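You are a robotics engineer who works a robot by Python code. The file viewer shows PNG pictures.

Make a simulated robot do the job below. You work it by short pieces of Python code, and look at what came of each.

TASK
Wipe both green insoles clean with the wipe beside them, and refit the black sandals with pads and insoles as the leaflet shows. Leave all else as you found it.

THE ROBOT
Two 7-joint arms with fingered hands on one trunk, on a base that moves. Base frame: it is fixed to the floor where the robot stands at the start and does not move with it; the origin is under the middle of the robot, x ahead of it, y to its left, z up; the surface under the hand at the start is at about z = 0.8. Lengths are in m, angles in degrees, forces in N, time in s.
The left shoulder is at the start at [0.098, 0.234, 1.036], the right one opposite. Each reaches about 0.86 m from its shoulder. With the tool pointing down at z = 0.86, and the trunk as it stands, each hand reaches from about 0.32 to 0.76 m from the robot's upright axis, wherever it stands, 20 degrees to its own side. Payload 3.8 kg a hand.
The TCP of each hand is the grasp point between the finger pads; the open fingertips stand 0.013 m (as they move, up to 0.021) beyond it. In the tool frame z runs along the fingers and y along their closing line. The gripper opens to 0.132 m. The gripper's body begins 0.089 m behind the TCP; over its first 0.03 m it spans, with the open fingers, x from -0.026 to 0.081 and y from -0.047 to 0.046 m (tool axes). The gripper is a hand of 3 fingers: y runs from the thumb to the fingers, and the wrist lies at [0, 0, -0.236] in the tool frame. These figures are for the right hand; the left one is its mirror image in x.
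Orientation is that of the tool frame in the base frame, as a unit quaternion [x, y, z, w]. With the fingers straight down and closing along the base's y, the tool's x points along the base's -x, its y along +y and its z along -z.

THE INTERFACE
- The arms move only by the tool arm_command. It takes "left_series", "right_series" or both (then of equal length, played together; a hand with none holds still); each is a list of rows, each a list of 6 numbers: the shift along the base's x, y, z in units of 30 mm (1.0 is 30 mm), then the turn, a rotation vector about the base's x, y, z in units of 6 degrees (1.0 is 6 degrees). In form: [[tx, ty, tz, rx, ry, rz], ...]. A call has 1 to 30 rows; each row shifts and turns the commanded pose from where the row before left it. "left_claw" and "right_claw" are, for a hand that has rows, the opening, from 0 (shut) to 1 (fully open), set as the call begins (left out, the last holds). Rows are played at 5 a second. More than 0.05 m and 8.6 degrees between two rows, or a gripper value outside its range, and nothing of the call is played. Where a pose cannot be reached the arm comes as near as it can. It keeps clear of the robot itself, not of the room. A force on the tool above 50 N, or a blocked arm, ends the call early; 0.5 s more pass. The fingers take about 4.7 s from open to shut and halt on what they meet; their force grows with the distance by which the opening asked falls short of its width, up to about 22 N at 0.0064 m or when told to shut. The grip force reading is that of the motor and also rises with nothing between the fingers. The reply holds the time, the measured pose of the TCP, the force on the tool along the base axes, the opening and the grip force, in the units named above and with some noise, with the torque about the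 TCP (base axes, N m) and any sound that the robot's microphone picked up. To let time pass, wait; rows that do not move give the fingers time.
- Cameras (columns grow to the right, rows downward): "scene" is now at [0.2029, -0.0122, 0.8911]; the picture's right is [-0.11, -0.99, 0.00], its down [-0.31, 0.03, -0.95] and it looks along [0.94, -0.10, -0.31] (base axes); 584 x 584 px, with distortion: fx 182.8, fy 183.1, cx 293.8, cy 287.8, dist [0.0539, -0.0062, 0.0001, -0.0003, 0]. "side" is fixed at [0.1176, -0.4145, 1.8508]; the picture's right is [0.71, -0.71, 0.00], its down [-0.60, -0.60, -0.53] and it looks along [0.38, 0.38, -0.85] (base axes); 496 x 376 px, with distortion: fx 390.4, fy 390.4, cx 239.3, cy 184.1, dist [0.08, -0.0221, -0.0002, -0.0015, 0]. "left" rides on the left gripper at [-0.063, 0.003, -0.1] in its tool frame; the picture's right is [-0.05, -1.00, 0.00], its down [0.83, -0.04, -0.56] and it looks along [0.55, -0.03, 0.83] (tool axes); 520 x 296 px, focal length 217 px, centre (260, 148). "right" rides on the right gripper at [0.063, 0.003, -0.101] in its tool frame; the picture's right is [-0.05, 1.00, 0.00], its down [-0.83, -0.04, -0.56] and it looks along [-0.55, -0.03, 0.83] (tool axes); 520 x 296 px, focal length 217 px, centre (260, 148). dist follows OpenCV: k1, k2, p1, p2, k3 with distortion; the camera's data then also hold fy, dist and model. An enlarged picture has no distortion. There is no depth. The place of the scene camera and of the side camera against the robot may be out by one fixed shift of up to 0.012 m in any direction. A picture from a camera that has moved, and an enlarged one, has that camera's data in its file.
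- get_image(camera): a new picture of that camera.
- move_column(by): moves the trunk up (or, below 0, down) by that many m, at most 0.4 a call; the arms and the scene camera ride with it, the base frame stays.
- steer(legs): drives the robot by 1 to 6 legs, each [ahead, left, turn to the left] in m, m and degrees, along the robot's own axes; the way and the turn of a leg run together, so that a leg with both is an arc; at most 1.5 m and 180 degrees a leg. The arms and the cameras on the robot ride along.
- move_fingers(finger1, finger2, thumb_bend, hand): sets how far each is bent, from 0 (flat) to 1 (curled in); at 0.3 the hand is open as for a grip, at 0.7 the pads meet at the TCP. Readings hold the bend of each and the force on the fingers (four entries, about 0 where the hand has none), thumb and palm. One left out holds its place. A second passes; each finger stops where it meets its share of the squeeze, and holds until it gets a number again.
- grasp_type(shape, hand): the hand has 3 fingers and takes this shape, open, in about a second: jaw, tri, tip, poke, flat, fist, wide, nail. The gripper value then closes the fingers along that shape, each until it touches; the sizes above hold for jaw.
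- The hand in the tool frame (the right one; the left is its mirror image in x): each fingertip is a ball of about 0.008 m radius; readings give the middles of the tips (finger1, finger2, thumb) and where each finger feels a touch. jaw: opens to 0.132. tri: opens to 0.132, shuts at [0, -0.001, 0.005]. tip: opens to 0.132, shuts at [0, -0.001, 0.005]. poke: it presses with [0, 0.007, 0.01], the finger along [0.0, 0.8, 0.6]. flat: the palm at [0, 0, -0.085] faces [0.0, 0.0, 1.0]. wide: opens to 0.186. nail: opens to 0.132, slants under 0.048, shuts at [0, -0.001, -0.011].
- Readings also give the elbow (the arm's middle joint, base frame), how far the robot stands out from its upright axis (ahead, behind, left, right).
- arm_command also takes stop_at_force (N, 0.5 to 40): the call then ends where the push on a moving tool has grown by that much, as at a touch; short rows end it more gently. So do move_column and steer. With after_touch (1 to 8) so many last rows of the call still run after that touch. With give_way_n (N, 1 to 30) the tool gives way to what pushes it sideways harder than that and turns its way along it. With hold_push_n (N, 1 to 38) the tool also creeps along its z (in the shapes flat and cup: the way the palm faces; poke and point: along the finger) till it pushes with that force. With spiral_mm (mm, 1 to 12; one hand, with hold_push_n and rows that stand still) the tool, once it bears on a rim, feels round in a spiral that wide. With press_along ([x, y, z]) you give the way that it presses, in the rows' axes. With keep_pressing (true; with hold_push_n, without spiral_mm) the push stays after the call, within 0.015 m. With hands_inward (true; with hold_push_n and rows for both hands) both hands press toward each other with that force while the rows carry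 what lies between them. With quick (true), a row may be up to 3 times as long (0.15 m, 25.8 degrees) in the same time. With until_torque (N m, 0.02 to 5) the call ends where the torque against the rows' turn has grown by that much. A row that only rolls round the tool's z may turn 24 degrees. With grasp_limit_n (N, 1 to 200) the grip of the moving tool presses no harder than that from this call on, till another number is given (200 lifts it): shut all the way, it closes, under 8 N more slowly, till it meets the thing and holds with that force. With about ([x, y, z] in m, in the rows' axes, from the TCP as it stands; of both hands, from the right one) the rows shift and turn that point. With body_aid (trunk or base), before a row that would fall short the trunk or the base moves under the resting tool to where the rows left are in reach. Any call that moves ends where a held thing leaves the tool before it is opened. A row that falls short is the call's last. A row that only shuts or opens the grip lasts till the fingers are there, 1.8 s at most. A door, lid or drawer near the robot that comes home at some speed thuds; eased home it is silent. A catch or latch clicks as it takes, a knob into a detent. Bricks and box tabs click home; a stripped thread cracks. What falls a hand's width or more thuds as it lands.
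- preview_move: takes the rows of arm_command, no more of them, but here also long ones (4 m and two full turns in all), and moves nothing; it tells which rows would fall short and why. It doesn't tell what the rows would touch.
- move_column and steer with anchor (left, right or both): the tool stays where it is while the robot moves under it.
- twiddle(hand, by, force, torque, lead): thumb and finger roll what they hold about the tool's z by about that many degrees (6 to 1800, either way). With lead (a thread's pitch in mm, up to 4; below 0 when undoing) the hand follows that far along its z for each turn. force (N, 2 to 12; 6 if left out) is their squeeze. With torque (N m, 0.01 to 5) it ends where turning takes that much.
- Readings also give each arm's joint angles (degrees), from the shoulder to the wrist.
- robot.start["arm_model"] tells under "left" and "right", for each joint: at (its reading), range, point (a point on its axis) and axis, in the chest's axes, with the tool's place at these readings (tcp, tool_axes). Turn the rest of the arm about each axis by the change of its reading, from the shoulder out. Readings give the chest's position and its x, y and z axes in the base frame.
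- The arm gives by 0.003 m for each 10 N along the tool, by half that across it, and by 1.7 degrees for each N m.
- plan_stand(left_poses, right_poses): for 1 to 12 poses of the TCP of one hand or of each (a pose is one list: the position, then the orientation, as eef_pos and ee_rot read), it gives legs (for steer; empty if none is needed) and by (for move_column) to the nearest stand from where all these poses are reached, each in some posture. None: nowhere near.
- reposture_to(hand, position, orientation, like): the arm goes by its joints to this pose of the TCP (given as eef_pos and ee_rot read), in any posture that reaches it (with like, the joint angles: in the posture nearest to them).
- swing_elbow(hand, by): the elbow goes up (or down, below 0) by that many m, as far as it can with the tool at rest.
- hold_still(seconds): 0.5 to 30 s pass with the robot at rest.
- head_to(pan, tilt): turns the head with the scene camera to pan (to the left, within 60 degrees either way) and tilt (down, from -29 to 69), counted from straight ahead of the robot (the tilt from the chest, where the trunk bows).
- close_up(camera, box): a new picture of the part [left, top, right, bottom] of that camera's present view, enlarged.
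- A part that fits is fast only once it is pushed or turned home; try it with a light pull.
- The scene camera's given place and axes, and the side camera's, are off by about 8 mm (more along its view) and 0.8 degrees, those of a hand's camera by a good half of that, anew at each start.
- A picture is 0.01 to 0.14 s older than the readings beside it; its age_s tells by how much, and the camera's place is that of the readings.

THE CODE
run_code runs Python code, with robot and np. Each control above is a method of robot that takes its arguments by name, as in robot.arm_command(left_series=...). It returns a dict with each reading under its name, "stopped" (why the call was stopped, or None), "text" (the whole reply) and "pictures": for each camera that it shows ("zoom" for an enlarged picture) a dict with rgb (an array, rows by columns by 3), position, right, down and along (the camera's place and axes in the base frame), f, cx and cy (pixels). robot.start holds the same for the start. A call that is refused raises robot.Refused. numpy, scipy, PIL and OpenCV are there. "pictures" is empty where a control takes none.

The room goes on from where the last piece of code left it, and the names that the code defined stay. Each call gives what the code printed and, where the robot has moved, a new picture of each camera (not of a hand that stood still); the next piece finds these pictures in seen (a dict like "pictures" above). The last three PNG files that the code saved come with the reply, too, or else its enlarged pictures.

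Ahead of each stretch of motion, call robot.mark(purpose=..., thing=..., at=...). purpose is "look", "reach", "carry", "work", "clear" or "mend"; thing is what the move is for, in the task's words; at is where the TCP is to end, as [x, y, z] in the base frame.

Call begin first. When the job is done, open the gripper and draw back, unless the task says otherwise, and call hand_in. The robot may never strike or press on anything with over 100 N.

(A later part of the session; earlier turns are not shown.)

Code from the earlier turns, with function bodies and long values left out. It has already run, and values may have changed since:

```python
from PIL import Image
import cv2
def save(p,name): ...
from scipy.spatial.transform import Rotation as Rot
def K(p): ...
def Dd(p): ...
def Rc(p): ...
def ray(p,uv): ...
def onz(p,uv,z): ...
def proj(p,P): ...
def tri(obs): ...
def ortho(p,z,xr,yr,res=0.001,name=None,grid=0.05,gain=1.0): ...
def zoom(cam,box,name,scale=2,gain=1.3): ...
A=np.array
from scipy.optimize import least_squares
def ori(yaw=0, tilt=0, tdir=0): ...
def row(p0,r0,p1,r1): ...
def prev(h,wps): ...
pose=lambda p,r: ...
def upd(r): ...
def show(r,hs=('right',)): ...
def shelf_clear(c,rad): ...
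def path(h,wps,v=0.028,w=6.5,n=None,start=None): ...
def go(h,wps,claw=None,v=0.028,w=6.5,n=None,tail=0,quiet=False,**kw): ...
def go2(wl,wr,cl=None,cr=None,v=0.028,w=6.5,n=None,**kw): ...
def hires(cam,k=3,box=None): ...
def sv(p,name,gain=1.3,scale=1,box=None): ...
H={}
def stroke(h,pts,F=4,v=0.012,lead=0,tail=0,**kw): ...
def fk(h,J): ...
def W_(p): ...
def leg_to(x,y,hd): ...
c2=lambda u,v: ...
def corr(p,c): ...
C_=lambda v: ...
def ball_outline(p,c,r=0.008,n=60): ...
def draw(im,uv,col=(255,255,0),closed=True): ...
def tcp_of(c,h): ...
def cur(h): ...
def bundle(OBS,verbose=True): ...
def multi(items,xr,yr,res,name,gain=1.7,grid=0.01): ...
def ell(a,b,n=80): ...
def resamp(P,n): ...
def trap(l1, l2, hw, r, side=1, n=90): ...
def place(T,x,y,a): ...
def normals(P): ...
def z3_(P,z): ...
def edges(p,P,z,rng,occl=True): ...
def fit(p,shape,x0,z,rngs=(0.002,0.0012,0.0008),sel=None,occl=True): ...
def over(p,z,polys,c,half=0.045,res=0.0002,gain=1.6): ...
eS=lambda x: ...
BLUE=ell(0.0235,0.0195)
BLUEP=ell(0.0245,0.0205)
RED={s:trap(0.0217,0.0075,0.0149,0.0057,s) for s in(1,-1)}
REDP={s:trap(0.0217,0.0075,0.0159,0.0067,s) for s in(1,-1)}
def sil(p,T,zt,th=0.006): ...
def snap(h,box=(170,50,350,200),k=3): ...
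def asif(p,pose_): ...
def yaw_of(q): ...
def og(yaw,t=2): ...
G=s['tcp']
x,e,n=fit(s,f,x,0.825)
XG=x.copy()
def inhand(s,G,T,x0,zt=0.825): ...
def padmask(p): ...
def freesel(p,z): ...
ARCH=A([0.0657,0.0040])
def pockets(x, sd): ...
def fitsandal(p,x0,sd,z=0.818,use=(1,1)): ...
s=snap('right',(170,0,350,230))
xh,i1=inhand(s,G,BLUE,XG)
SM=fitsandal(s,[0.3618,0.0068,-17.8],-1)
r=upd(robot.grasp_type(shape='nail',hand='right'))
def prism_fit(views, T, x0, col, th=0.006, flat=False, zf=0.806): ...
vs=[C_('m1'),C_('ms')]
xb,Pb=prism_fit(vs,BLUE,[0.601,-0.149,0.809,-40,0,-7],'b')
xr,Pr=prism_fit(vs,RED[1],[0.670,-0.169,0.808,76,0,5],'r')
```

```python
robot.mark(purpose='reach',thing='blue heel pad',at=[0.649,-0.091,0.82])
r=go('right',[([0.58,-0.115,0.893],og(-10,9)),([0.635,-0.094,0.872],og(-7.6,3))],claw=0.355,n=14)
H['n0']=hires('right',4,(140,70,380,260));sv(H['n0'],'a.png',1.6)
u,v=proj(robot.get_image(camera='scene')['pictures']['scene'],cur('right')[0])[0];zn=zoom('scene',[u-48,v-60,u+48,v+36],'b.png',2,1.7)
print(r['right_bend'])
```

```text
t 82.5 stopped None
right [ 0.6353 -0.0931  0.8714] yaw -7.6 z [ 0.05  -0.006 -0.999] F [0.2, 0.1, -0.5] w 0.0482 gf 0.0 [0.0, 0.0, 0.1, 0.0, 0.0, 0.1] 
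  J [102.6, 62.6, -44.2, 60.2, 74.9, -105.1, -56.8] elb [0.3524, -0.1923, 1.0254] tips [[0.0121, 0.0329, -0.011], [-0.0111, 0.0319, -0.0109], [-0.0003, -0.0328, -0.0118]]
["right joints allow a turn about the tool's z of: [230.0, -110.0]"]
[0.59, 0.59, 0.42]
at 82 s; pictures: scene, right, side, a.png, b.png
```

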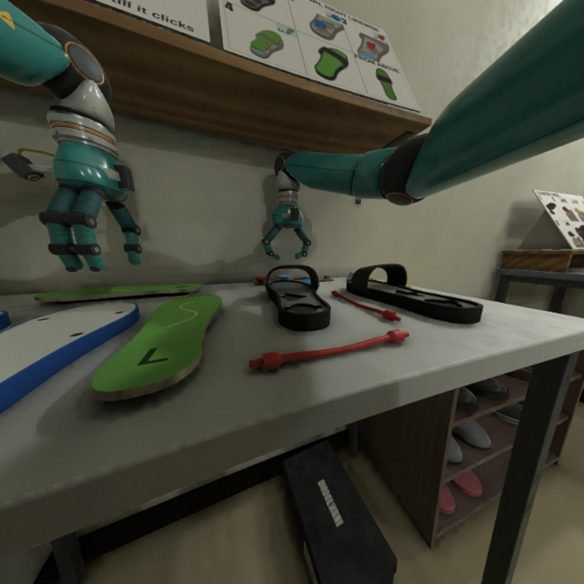

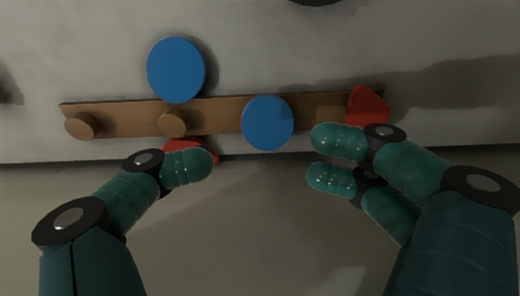

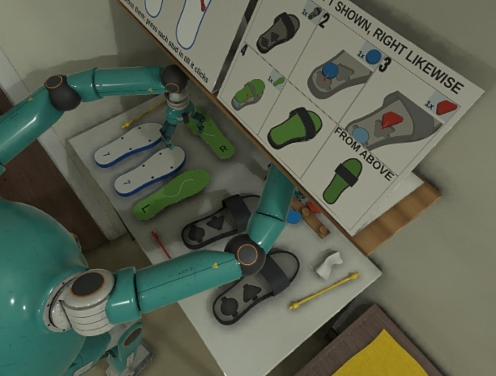

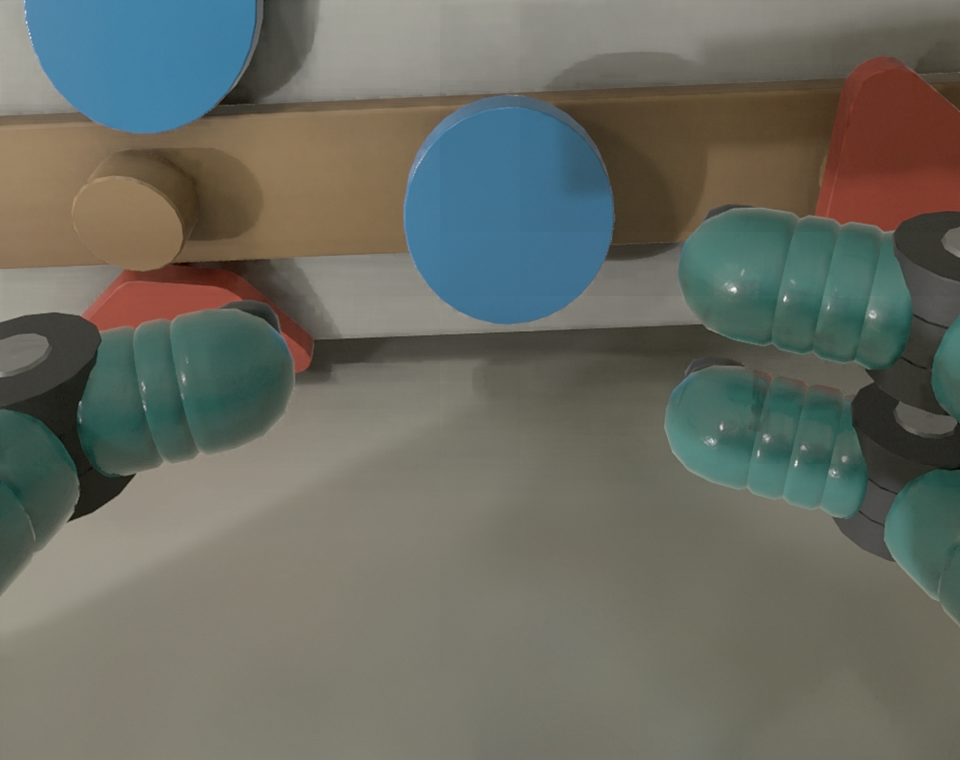

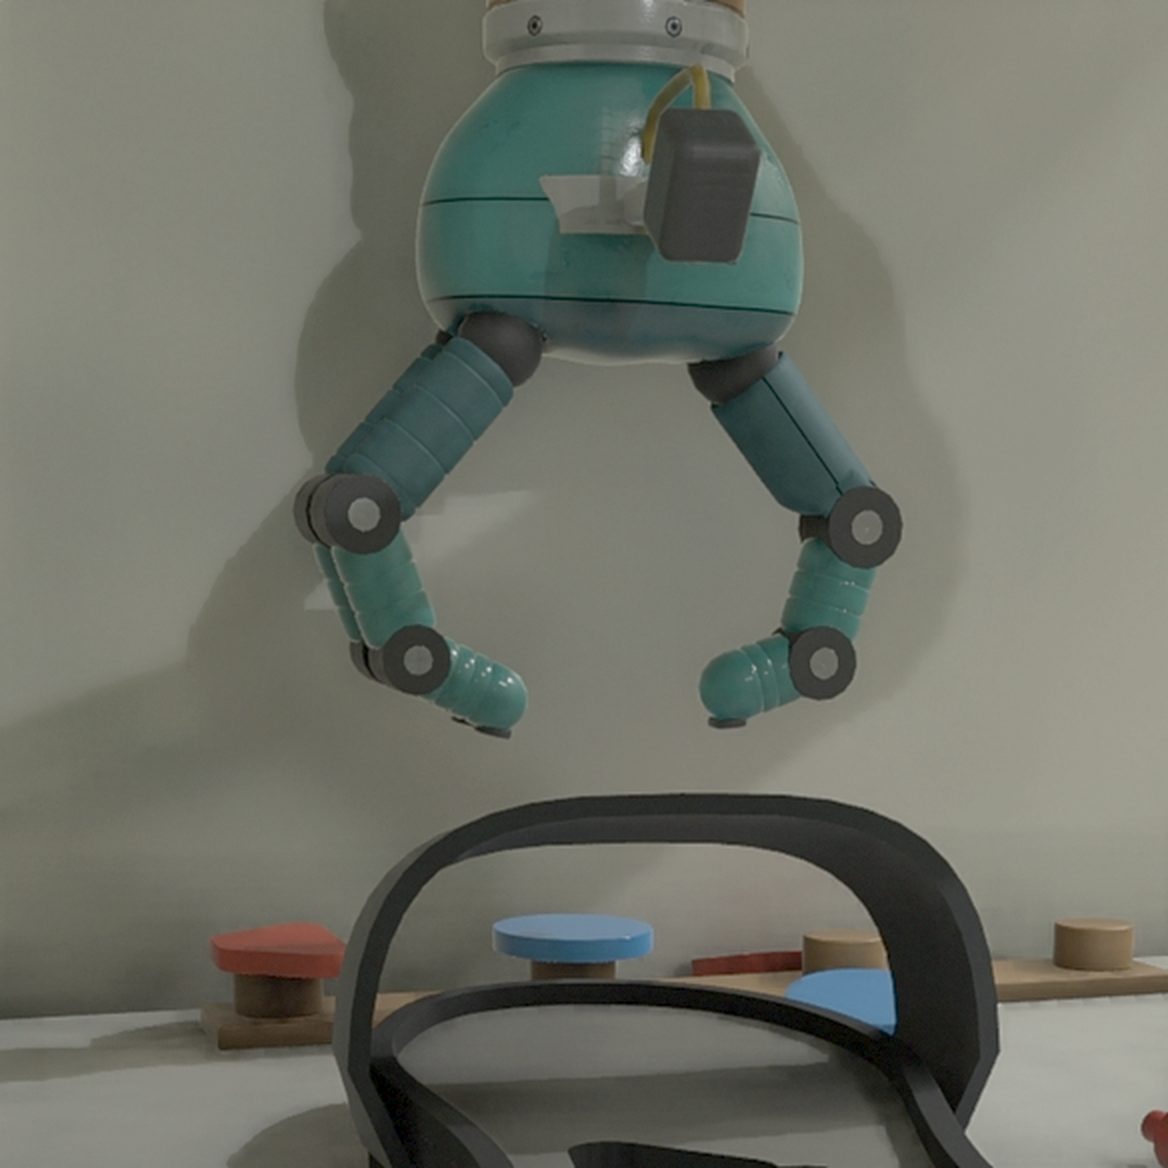

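```python
ZP=0.8243
s=C_('n0');f=sil(s,BLUE,ZP);x,e,n=fit(s,f,[0.6495,-0.091,-7.6,0],ZP);print(x,e,n)
r=go('right',[([x[0]-0.002,x[1],0.845],og(-7.6,1.5)),([x[0],x[1],0.8186],og(-7.6,1))],v=0.012,quiet=True)
print(r['stopped'],cur('right')[0],r['right_force'])
def scene_at(P,name,half=30,dv=0,scale=1.6):
    u,v=proj(robot.get_image(camera='scene')['pictures']['scene'],P)[0];h=max(half,48)
    p=robot.close_up(camera='scene',box=[int(np.clip(a,0,584)) for a in(u-h,v-h+dv,u+h,v+h+dv)])['pictures']['zoom'];m=int(292*half/h)
    cu,cv_=np.clip(proj(p,P)[0]+[0,dv*6],m,584-m).astype(int)
    sv(p,name,1.7,scale*292/m,(cu-m,cv_-m,cu+m,cv_+m));return p
scene_at(cur('right')[0],'a.png',22)
s=snap('right');f=sil(s,BLUE,ZP);x,e,n=fit(s,f,x,ZP);print(x,e,n);sv(s,'b.png',1.5,1.5)
```

```text
[ 0.6514 -0.0906 -7.6028  0.0048] 0.08347172745155074 80
None [ 0.6512 -0.0922  0.8201] [0.0, 0.8, -0.6]
[ 0.6515 -0.0911 -7.3718  0.0129] 0.11619560821293962 80
at 84 s; pictures: scene, right, side, a.png, b.png
```

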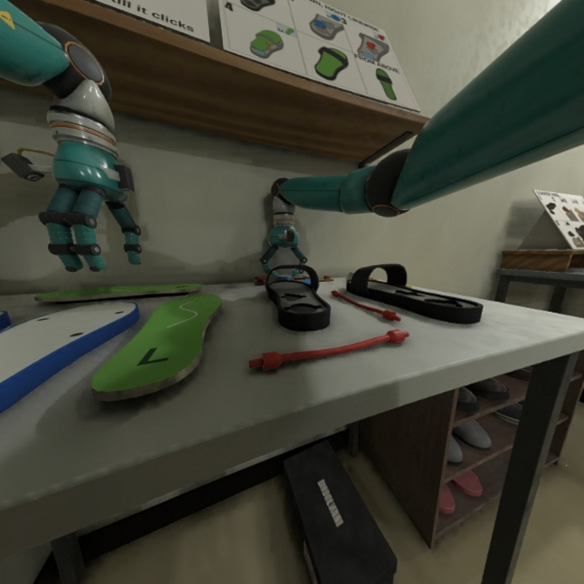

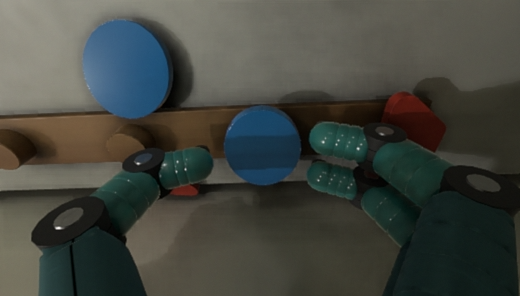

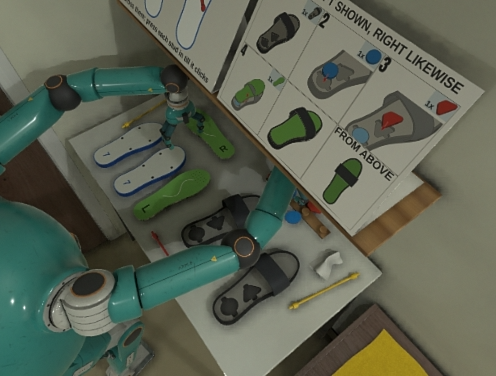

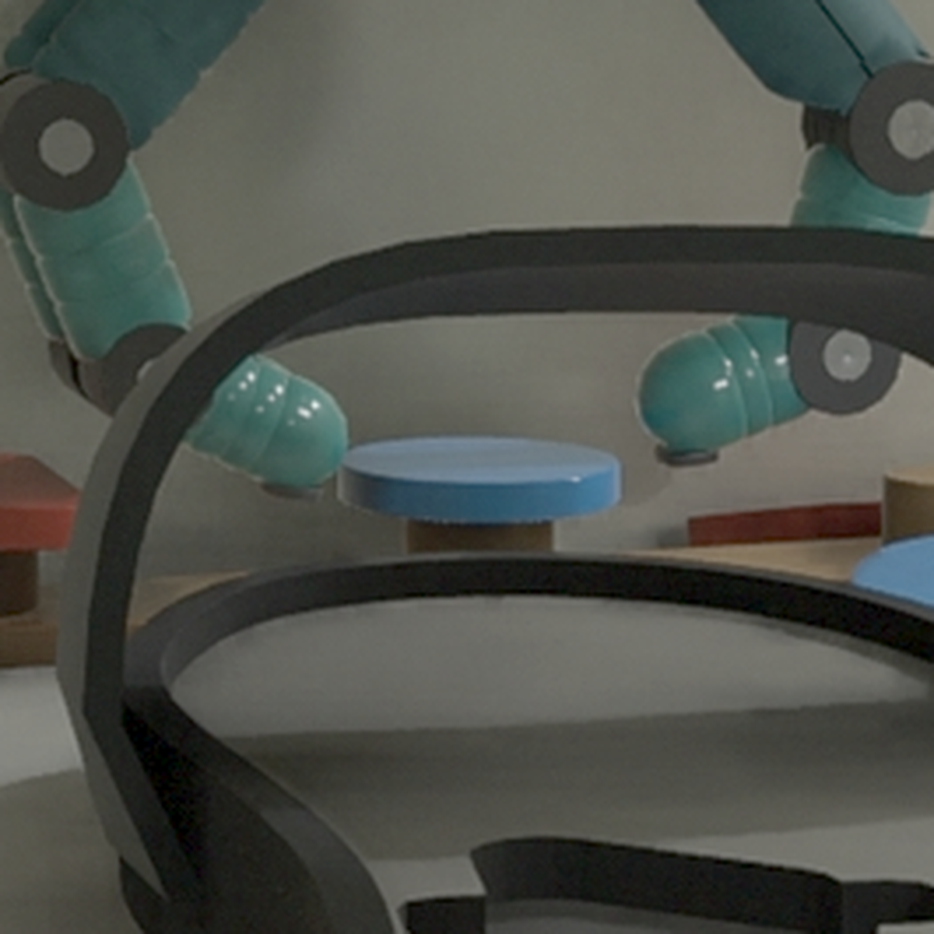

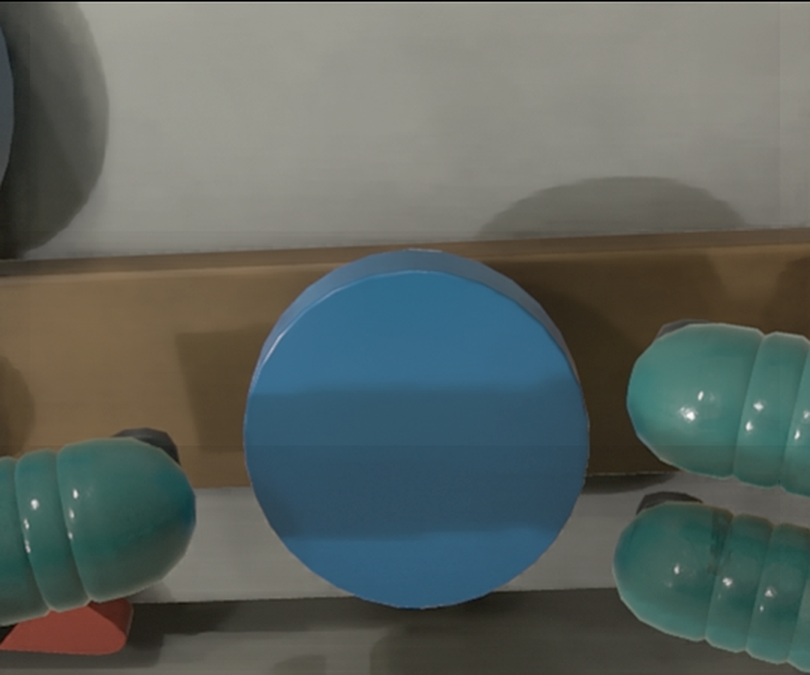

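```python
ZP=0.8235
def sil(p,T,zt,th=0.005):
    c=A(p['position']);k=(c[2]-zt)/(c[2]-zt+th)
    def f(x):
        P=place(T*(1+(x[3] if len(x)>3 else 0)),*x[:3]);N=normals(P);vis=((c[:2]-P)*N).sum(1)>0
        return np.where(vis[:,None],c[:2]+(P-c[:2])*k,P)
    return f
def step(h,d,n=2,rot=(0,0,0),tail=0,claw=None,quiet=True,**kw):
    a={h+'_series':[[float(v) for v in np.r_[A(d)/0.03/n,A(rot)/6/n]]]*n+[[0]*6]*tail}
    if claw is not None:a[h+'_claw']=float(claw)
    r=upd(robot.arm_command(**a,**kw))
    if quiet: print('t',r['time'],r['stopped'],cur(h)[0],'F',r[h+'_force'],'w',r[h+'_gripper_width'],r[h+'_finger forces'])
    else: show(r,(h,))
    return r
r=step('right',[0,0.001,-0.0024])
scene_at(cur('right')[0],'a.png',22)
```

```text
t 84.9 None [ 0.6514 -0.0916  0.8168] F [0.9, 0.1, 0.5] w 0.0482 [0.0, 0.0, 0.0, 0.1, 0.1, 0.0]
at 85 s; pictures: scene, side, a.png
```

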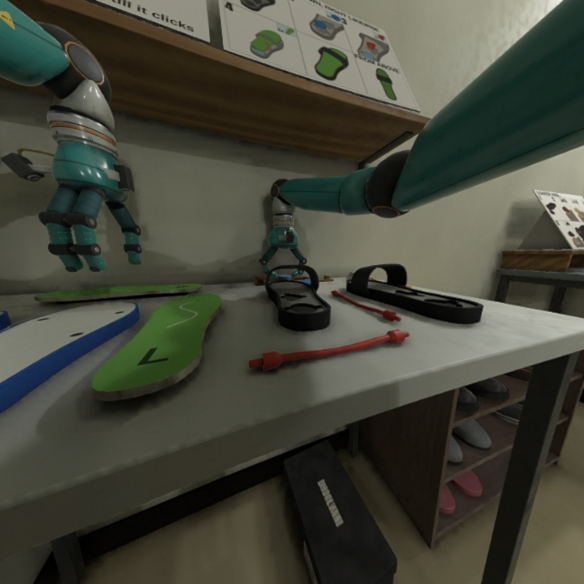

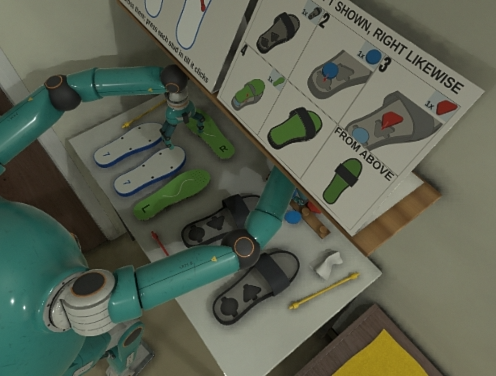

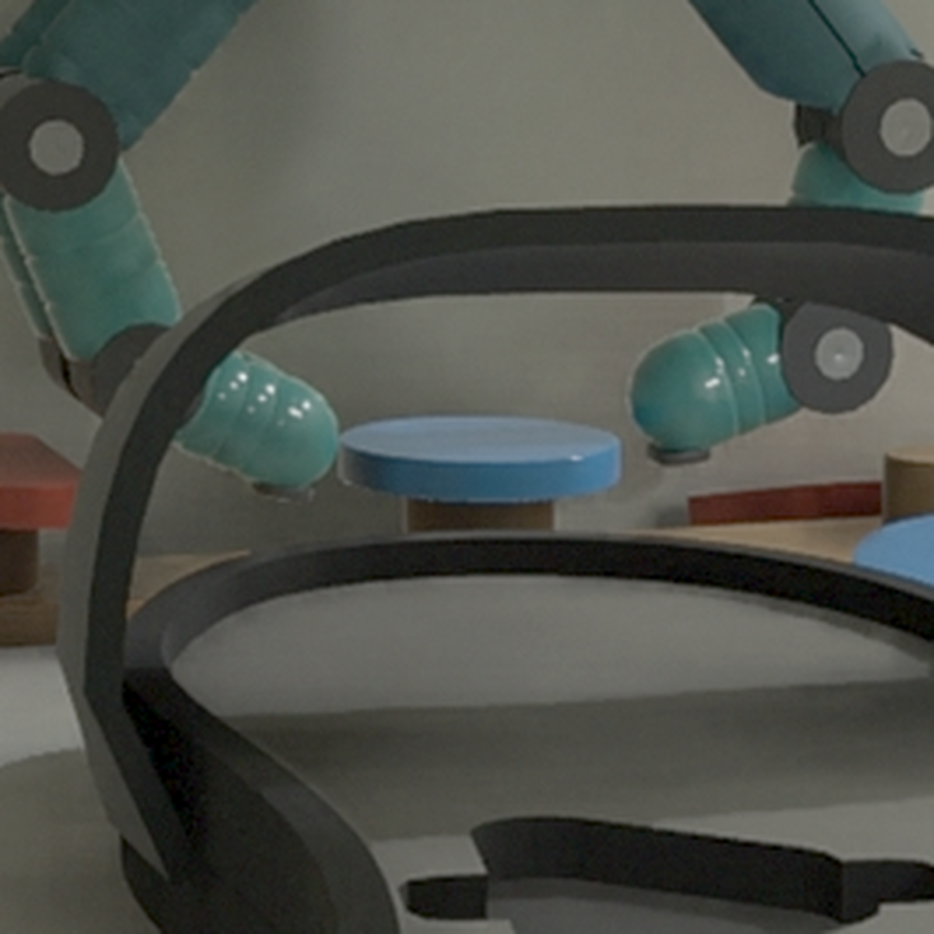

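```python
r=upd(robot.arm_command(right_series=[[0]*6]*3,right_claw=0.0,grasp_limit_n=5));show(r)
s=snap('right',(190,80,363,196));G=s['tcp'];xh,i0=inhand(s,G,BLUE,x,ZP)
scene_at(cur('right')[0],'a.png',22)
robot.mark(purpose='carry',thing='blue heel pad',at=[0.362,0.007,0.823])
r=step('right',[0,0,0.005],tail=6,quiet=False)
s=snap('right',(190,80,363,196));xh,i1=inhand(s,G,BLUE,xh,ZP)
scene_at(cur('right')[0],'b.png',22);Image.fromarray(np.hstack([i0,i1])).save('c.png')
```

```text
t 86.5 stopped None
right [ 0.6513 -0.0915  0.8173] yaw -7.8 z [ 0.015 -0.008 -1.   ] F [-0.2, -0.1, 1.9] w 0.0323 gf 5.0 [2.1, 2.1, 0.1, 0.0, 4.0, 0.0] 
  J [100.9, 57.3, -45.8, 51.2, 72.4, -100.4, -61.2] elb [0.3654, -0.1683, 1.0026] tips [[0.0117, 0.0231, -0.0105], [-0.0124, 0.0238, -0.0111], [-0.0002, -0.0258, -0.013]]
['left_mean force: [-0.19, -0.02, 0.02]', 'right_mean force: [-0.17, 0.11, 0.65]', 'right_touch: [[0.0064, 0.0178, -0.0041], [-0.0083, 0.0191, -0.0039], [-0.0008, -0.0193, -0.0049]]', "right joints allow a turn about the tool's z of: [240.0, -110.0]"]
in hand [ 0.6526 -0.092  -7.7495  0.0214] 0.076 63
t 88.2 stopped None
right [ 0.6505 -0.0905  0.8208] yaw -7.7 z [ 0.016 -0.007 -1.   ] F [0.1, 0.1, 0.2] w 0.0325 gf 4.9 [1.9, 1.9, 0.0, 0.1, 3.8, 0.0] 
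  J [101.3, 57.4, -45.7, 51.3, 72.4, -101.0, -61.2] elb [0.3629, -0.1699, 1.0072] tips [[0.0117, 0.0231, -0.0105], [-0.0124, 0.0238, -0.0111], [0.0005, -0.0264, -0.0125]]
['left_mean force: [0.15, -0.29, 0.27]', 'right_mean force: [0.01, -0.32, 0.23]', 'right_touch: [[0.0073, 0.0177, -0.0046], [-0.0077, 0.0188, -0.0044], [-0.0009, -0.0197, -0.0049]]', "right joints allow a turn about the tool's z of: [240.0, -110.0]"]
in hand [ 0.6525 -0.092  -7.7314  0.0201] 0.051 64
at 88 s; pictures: scene, right, side, a.png, b.png, c.png
```

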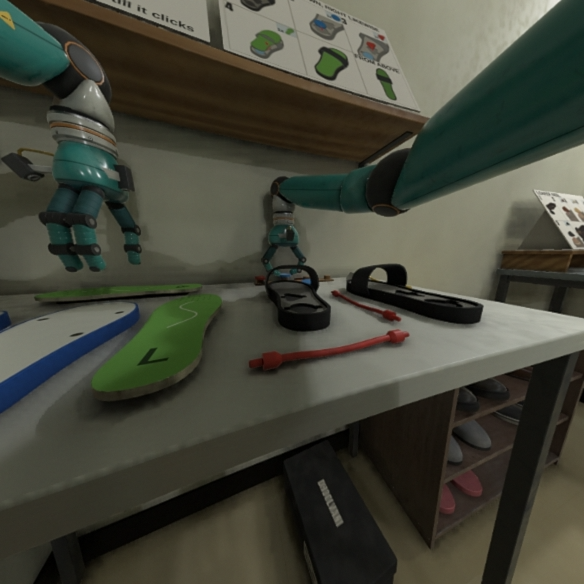

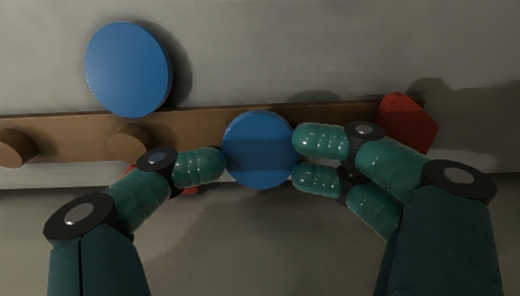

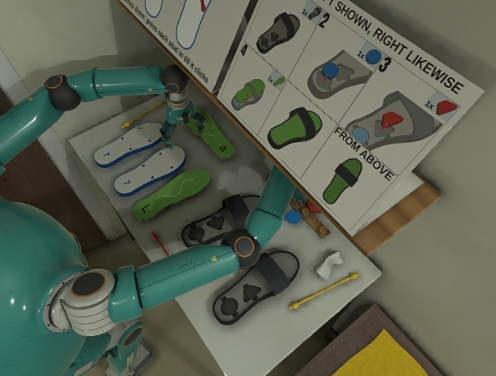

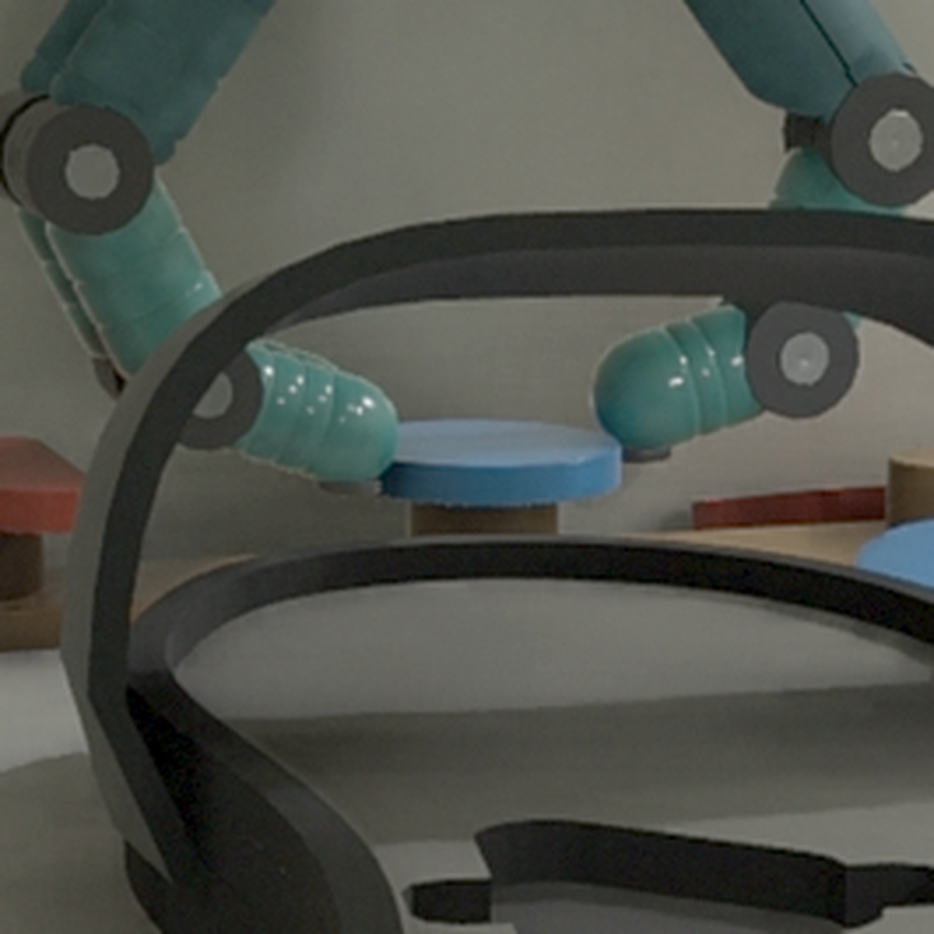

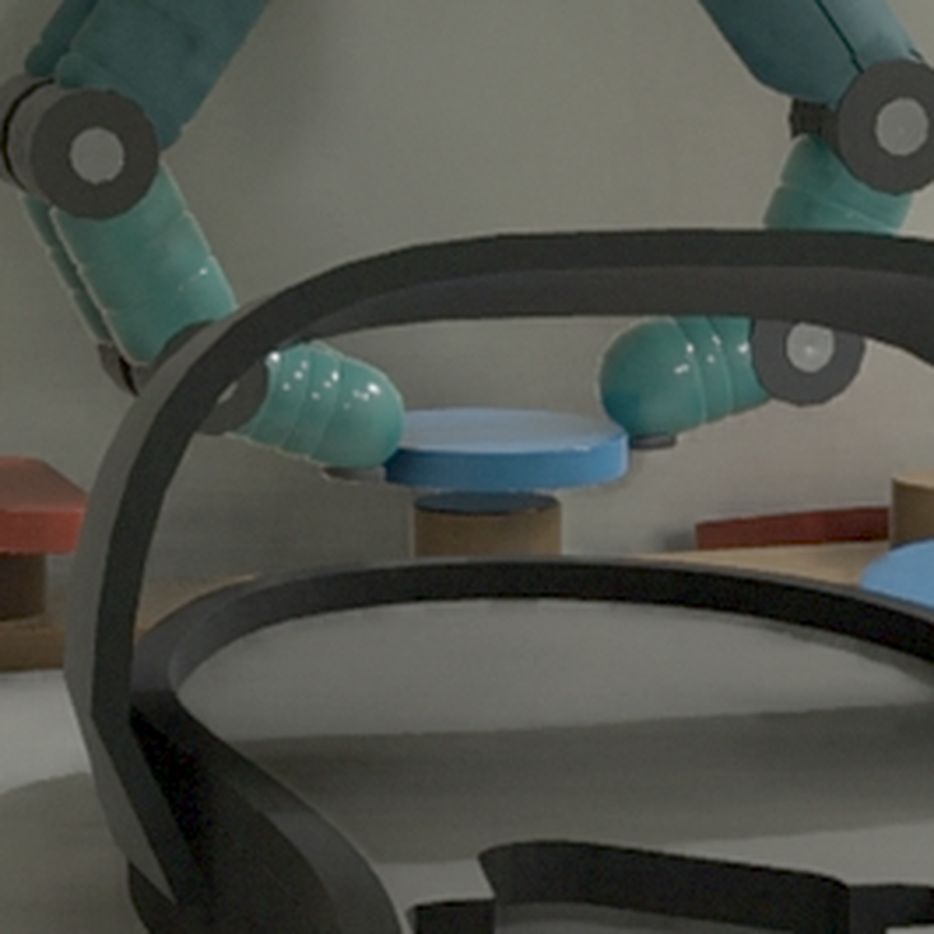

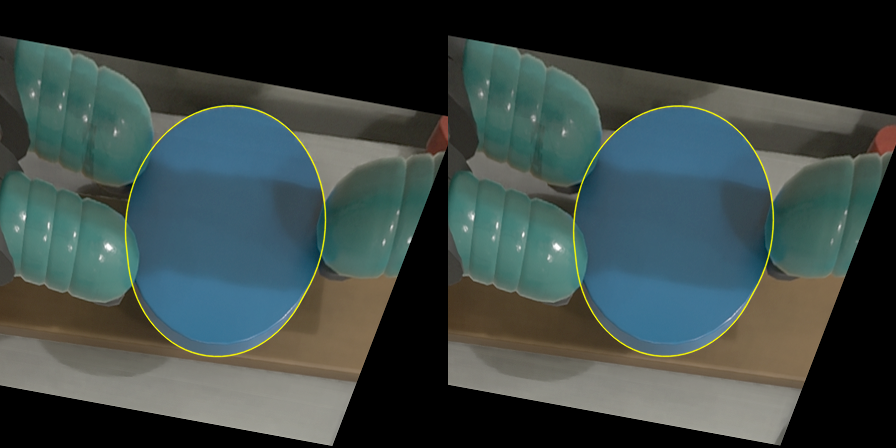

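```python
ZP=0.825
robot.mark(purpose='carry',thing='blue heel pad',at=[0.2875,-0.2057,0.824])
W=[([0.643,-0.093,0.853],og(-7.6,2)),([0.575,-0.118,0.887],og(-7.5,7)),([0.45,-0.145,0.893],og(-7.3,4)),([0.34,-0.185,0.888],og(-7,1)),([0.2875,-0.2055,0.862],og(-7,1))]
rows,cl,_,_=path('right',W,v=0.024);pv=robot.preview_move(right_series=rows+[[0,0,-1.3,0,0,0]])['text'];print(cl,pv)
if pv.startswith('every'):
    r=go('right',W,v=0.024)
    s=snap('right',(175,0,348,290));print(s['tcp'][0])
    xh,i1=inhand(s,G,BLUE,xh,ZP)
    SL=fitsandal(s,[0.2875,-0.2057,-7.0],1)
    Image.fromarray(np.vstack([over(s,0.818,pockets(SL,1),SL[:2]+[0.03,0],(0.075,0.045)),i1])).save('a.png');sv(s,'b.png',1.6)
```

```text
0.01896395708483694 every row is in reach
right fingertips at the last pose, as now bent (base frame): [[0.278, -0.181, 0.835], [0.302, -0.183, 0.835], [0.284, -0.232, 0.836]]
t 92.6 stopped None
right [ 0.2888 -0.2049  0.8623] yaw -7.2 z [ 0.018  0.002 -1.   ] F [0.0, 0.6, -0.5] w 0.031 gf 5.3 [1.5, 2.3, 0.1, 0.0, 3.9, 0.0] 
  J [78.3, 142.2, -58.9, 136.8, 116.9, -64.3, -55.8] elb [0.0247, -0.308, 1.2124] tips [[0.0117, 0.0231, -0.0105], [-0.0117, 0.0231, -0.0112], [0.0001, -0.027, -0.0115]]
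['right_touch: [[0.0073, 0.0182, -0.0035], [-0.0072, 0.0175, -0.0042], [-0.0009, -0.0211, -0.0037]]', "right joints allow a turn about the tool's z of: [230.0, -120.0]"]
[ 0.2888 -0.2049  0.8623]
in hand [ 0.6508 -0.0923 -3.5436 -0.0078] 0.065 62
sandal [ 0.2874 -0.2056 -6.8258] 0.046 31 29
at 93 s; pictures: scene, right, side, a.png, b.png
```

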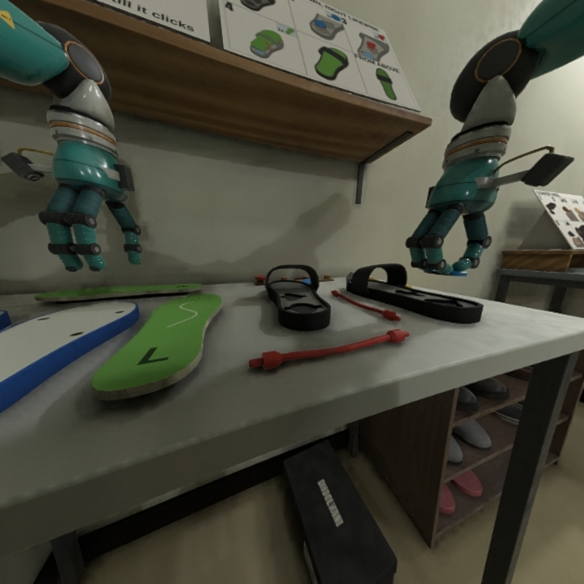

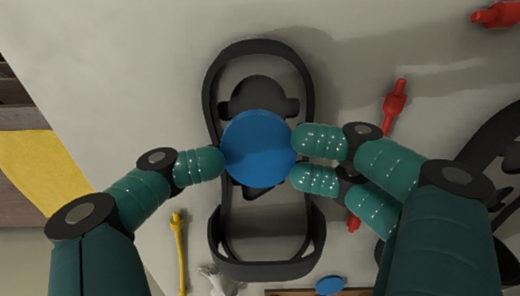

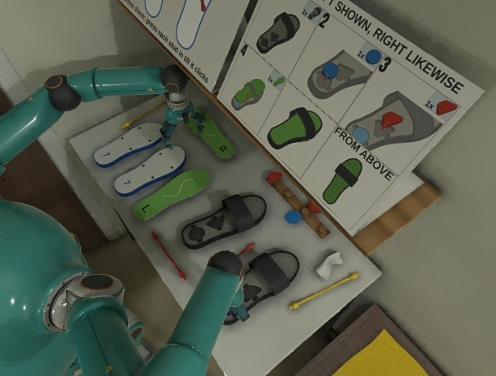

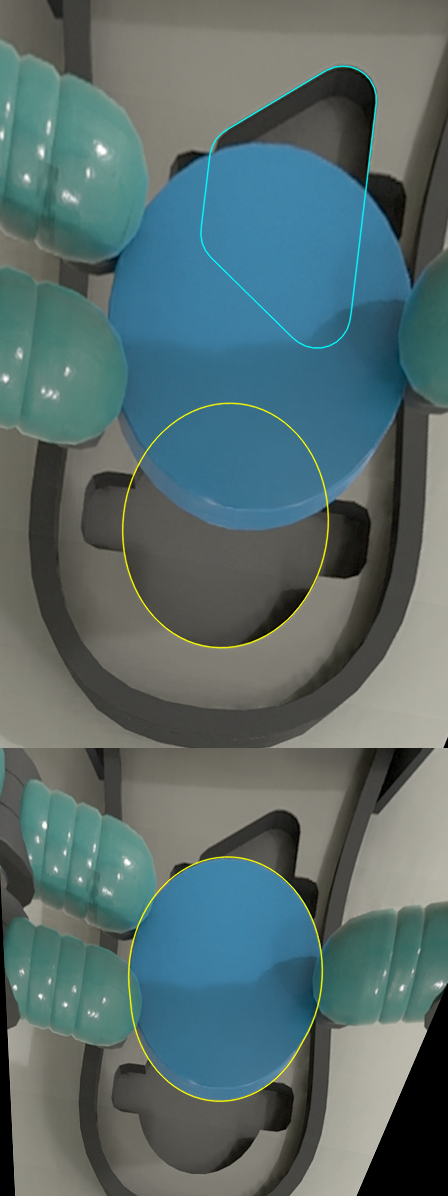

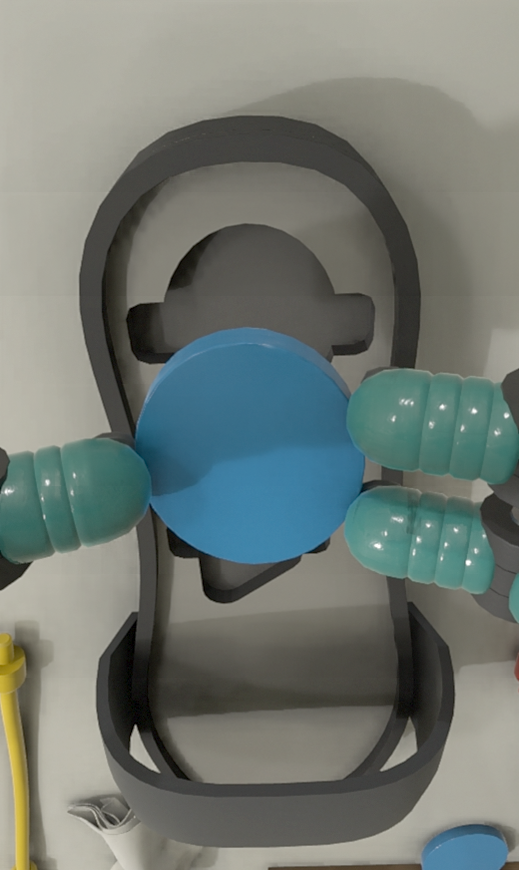

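```python
scene_at(cur('right')[0],'a.png',48)
a=asif(s,G);xf,Pf=prism_fit([a],BLUE,[0.6513,-0.0923,0.824,-5,0,0],'b',th=0.005)
im=a['rgb'].copy();draw(im,proj(a,Pf[:80]));sv(im,'b.png',1.5,2.5,(100,300,420,590))
zoom('side',[205,260,290,325],'c.png',2,1.6)
```

```text
prism [ 0.651  -0.0928  0.8248 -9.5077  3.1966 -0.3178] 0.64
at 93 s; pictures: a.png, b.png, c.png
```

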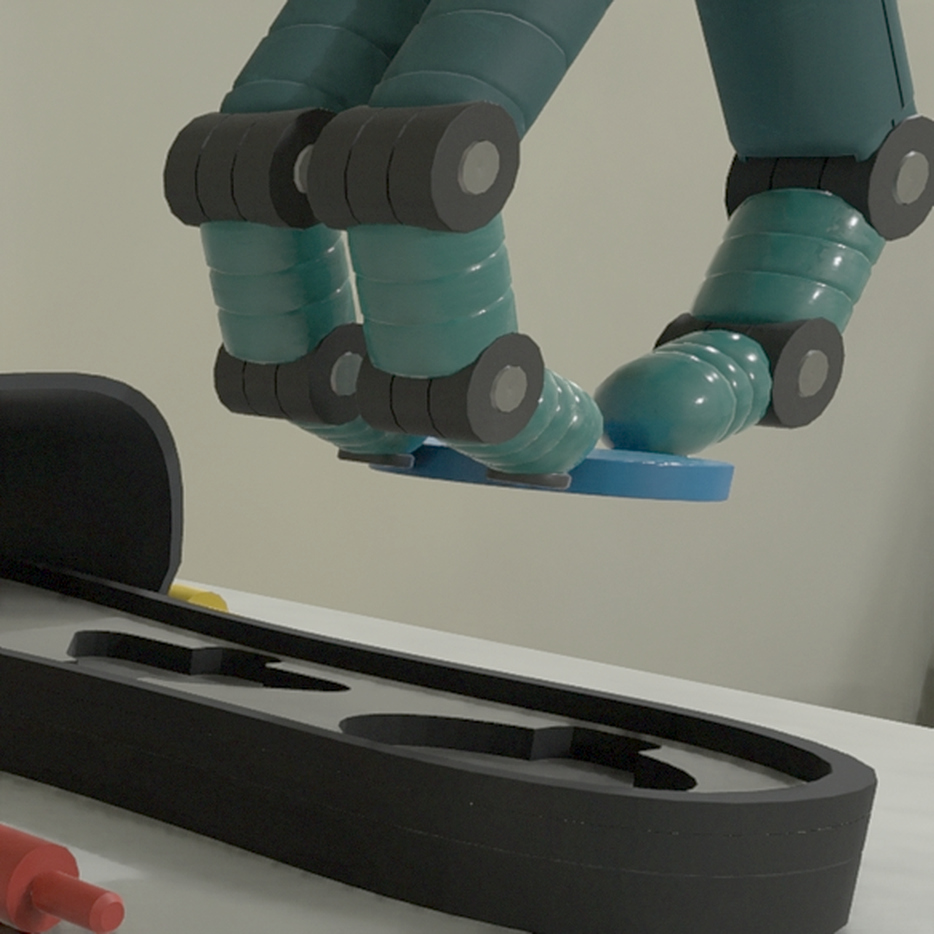

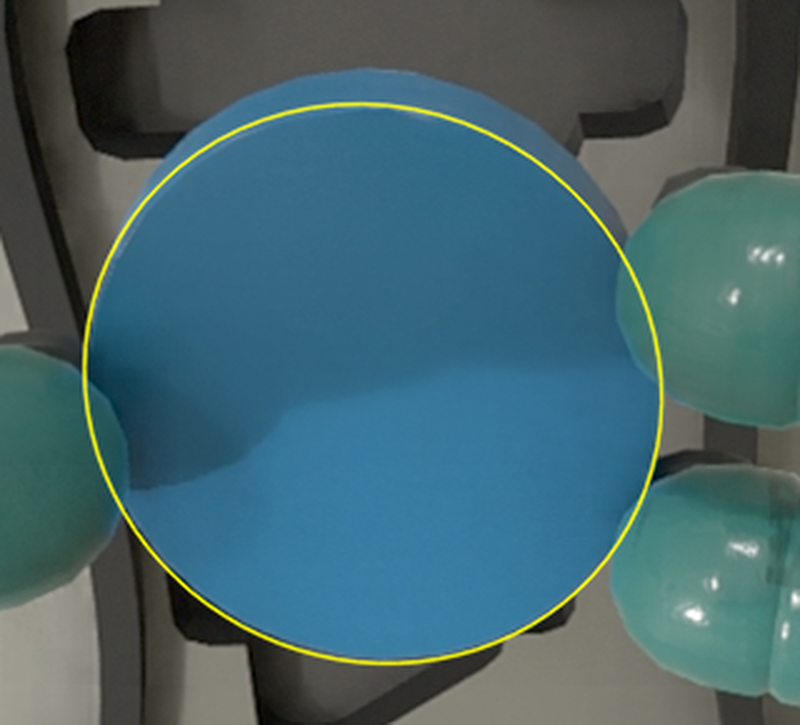

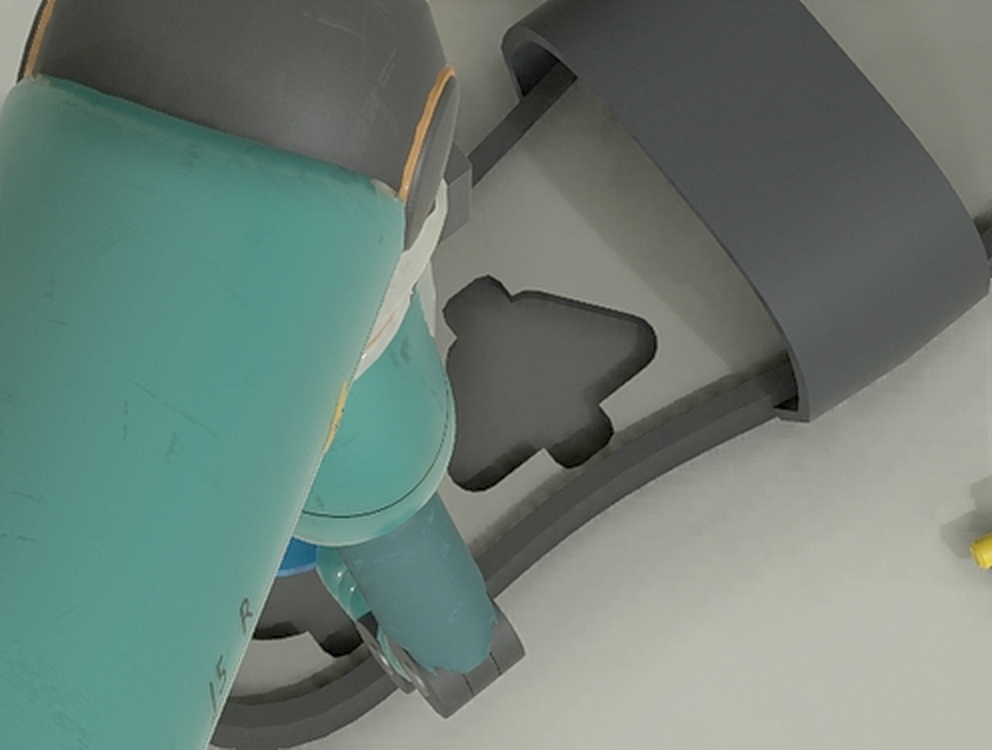

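```python
def padnow(s,T,x0,col):
    x,P=prism_fit([s],T,x0,col,th=0.005);return x,P
def prism_fit(views,T,x0,col,th=0.005,flat=False,zf=0.806,prior=0.0):
    B=[];x0=A(x0,float)
    for p in views:
        a=p['rgb'].astype(float)
        m=((a[...,2]>1.35*a[...,0])&(a[...,2]>1.13*a[...,1])) if col=='b' else (a[...,0]>1.75*a[...,1])
        teal=cv2.dilate(cv2.morphologyEx(((a[...,1]>1.3*a[...,0])&(a[...,2]<1.1*a[...,1])).astype(np.uint8),cv2.MORPH_OPEN,np.ones((5,5))),np.ones((11,11)))>0
        m=cv2.morphologyEx(m.astype(np.uint8),cv2.MORPH_CLOSE,np.ones((3,3)))
        cs,_=cv2.findContours(m,cv2.RETR_EXTERNAL,cv2.CHAIN_APPROX_NONE);uv=proj(p,x0[:3])[0]
        c=max([c for c in cs if len(c)>40],key=lambda c:cv2.pointPolygonTest(c,(float(uv[0]),float(uv[1])),True))[:,0];c=c[~teal[c[:,1],c[:,0]]].astype(float);B.append(c[::max(1,len(c)//150)])
    def pts(x):
        Rr=Rot.from_rotvec(np.radians([x[4],x[5],0]))*Rot.from_euler('z',x[3],degrees=True);return x[:3]+Rr.apply(np.vstack([z3_(T,0),z3_(T,-th)]))
    full=(lambda y:A([y[0],y[1],zf,y[2],0,0])) if flat else (lambda y:y)
    def res(y):
        o=[]
        for p,b in zip(views,B):
            uv=proj(p,pts(full(y)));h=uv[cv2.convexHull(uv.astype(np.float32),returnPoints=False)[:,0]]
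            e=np.roll(h,-1,0)-h;n=np.c_[e[:,1],-e[:,0]];n/=np.linalg.norm(n,axis=1)[:,None];n*=np.sign(((h-h.mean(0))*n).sum(1))[:,None]
            o.append(((b[:,None]-h[None])*n[None]).sum(2).max(1)+0.3)
        o.append((full(y)[3:]-x0[3:])*prior)
        return np.concatenate(o)
    y=x0[[0,1,3]] if flat else x0.copy();xs=[.001,.001,1] if flat else [.001]*3+[1]*3
    for fs in(6,2,1): s_=least_squares(res,y,x_scale=xs,loss='cauchy',f_scale=fs);y=s_.x
    x=full(y);print('prism',x,np.median(np.abs(s_.fun)).round(2));return x,pts(x)
def check(T,col,S,sd,which,box=(175,60,348,250),yawoff=0):
    s=snap('right',box);p,q=s['tcp'];print('tcp',p,round(yaw_of(q),1))
    x,P=prism_fit([s],T,[p[0],p[1],p[2]+0.007,yaw_of(q)+yawoff,0,0],col,prior=0.3)
    S=fitsandal(s,S,sd);c=S[:2] if which==0 else place(A([ARCH*[1,-sd]]),*S)[0]
    print('pocket - pad (mm)',((c-x[:2])*1000).round(1),'yaw',round(S[2]-x[3],1))
    Image.fromarray(over(s,0.818,list(pockets(S,sd))+[P[len(P)//2:,:2]],c+[0.01,0],(0.06,0.045),0.00015)).save('a.png');return s,x,S,c
r=go('right',[([0.2877,-0.2045,0.8235],og(-6.5,1))],v=0.014)
s,xp,SL,c=check(BLUE,'b',SL,1,0);scene_at(cur('right')[0],'b.png',48)
```

```text
t 94.0 stopped None
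right [ 0.2869 -0.2054  0.8236] yaw -6.0 z [ 0.024 -0.001 -1.   ] F [-0.5, 0.4, -0.5] w 0.031 gf 5.0 [1.5, 2.4, 0.0, 0.1, 3.9, 0.0] 
  J [74.8, 139.3, -63.0, 138.9, 109.8, -57.4, -53.1] elb [0.0455, -0.3136, 1.2068] tips [[0.0117, 0.0231, -0.0105], [-0.0117, 0.0231, -0.0112], [0.0001, -0.027, -0.0115]]
['right_touch: [[0.0074, 0.0176, -0.004], [-0.0073, 0.0177, -0.0049], [-0.0014, -0.0214, -0.0034]]', "right joints allow a turn about the tool's z of: [230.0, -120.0]"]
tcp [ 0.2869 -0.2054  0.8236] -6.0
prism [ 0.2858 -0.2064  0.8319 -5.615   2.8472  0.742 ] 0.36
sandal [ 0.2861 -0.2055 -6.8058] 0.117 26 68
pocket - pad (mm) [0.3 1. ] yaw -1.2
at 94 s; pictures: scene, right, side, a.png, b.png
```

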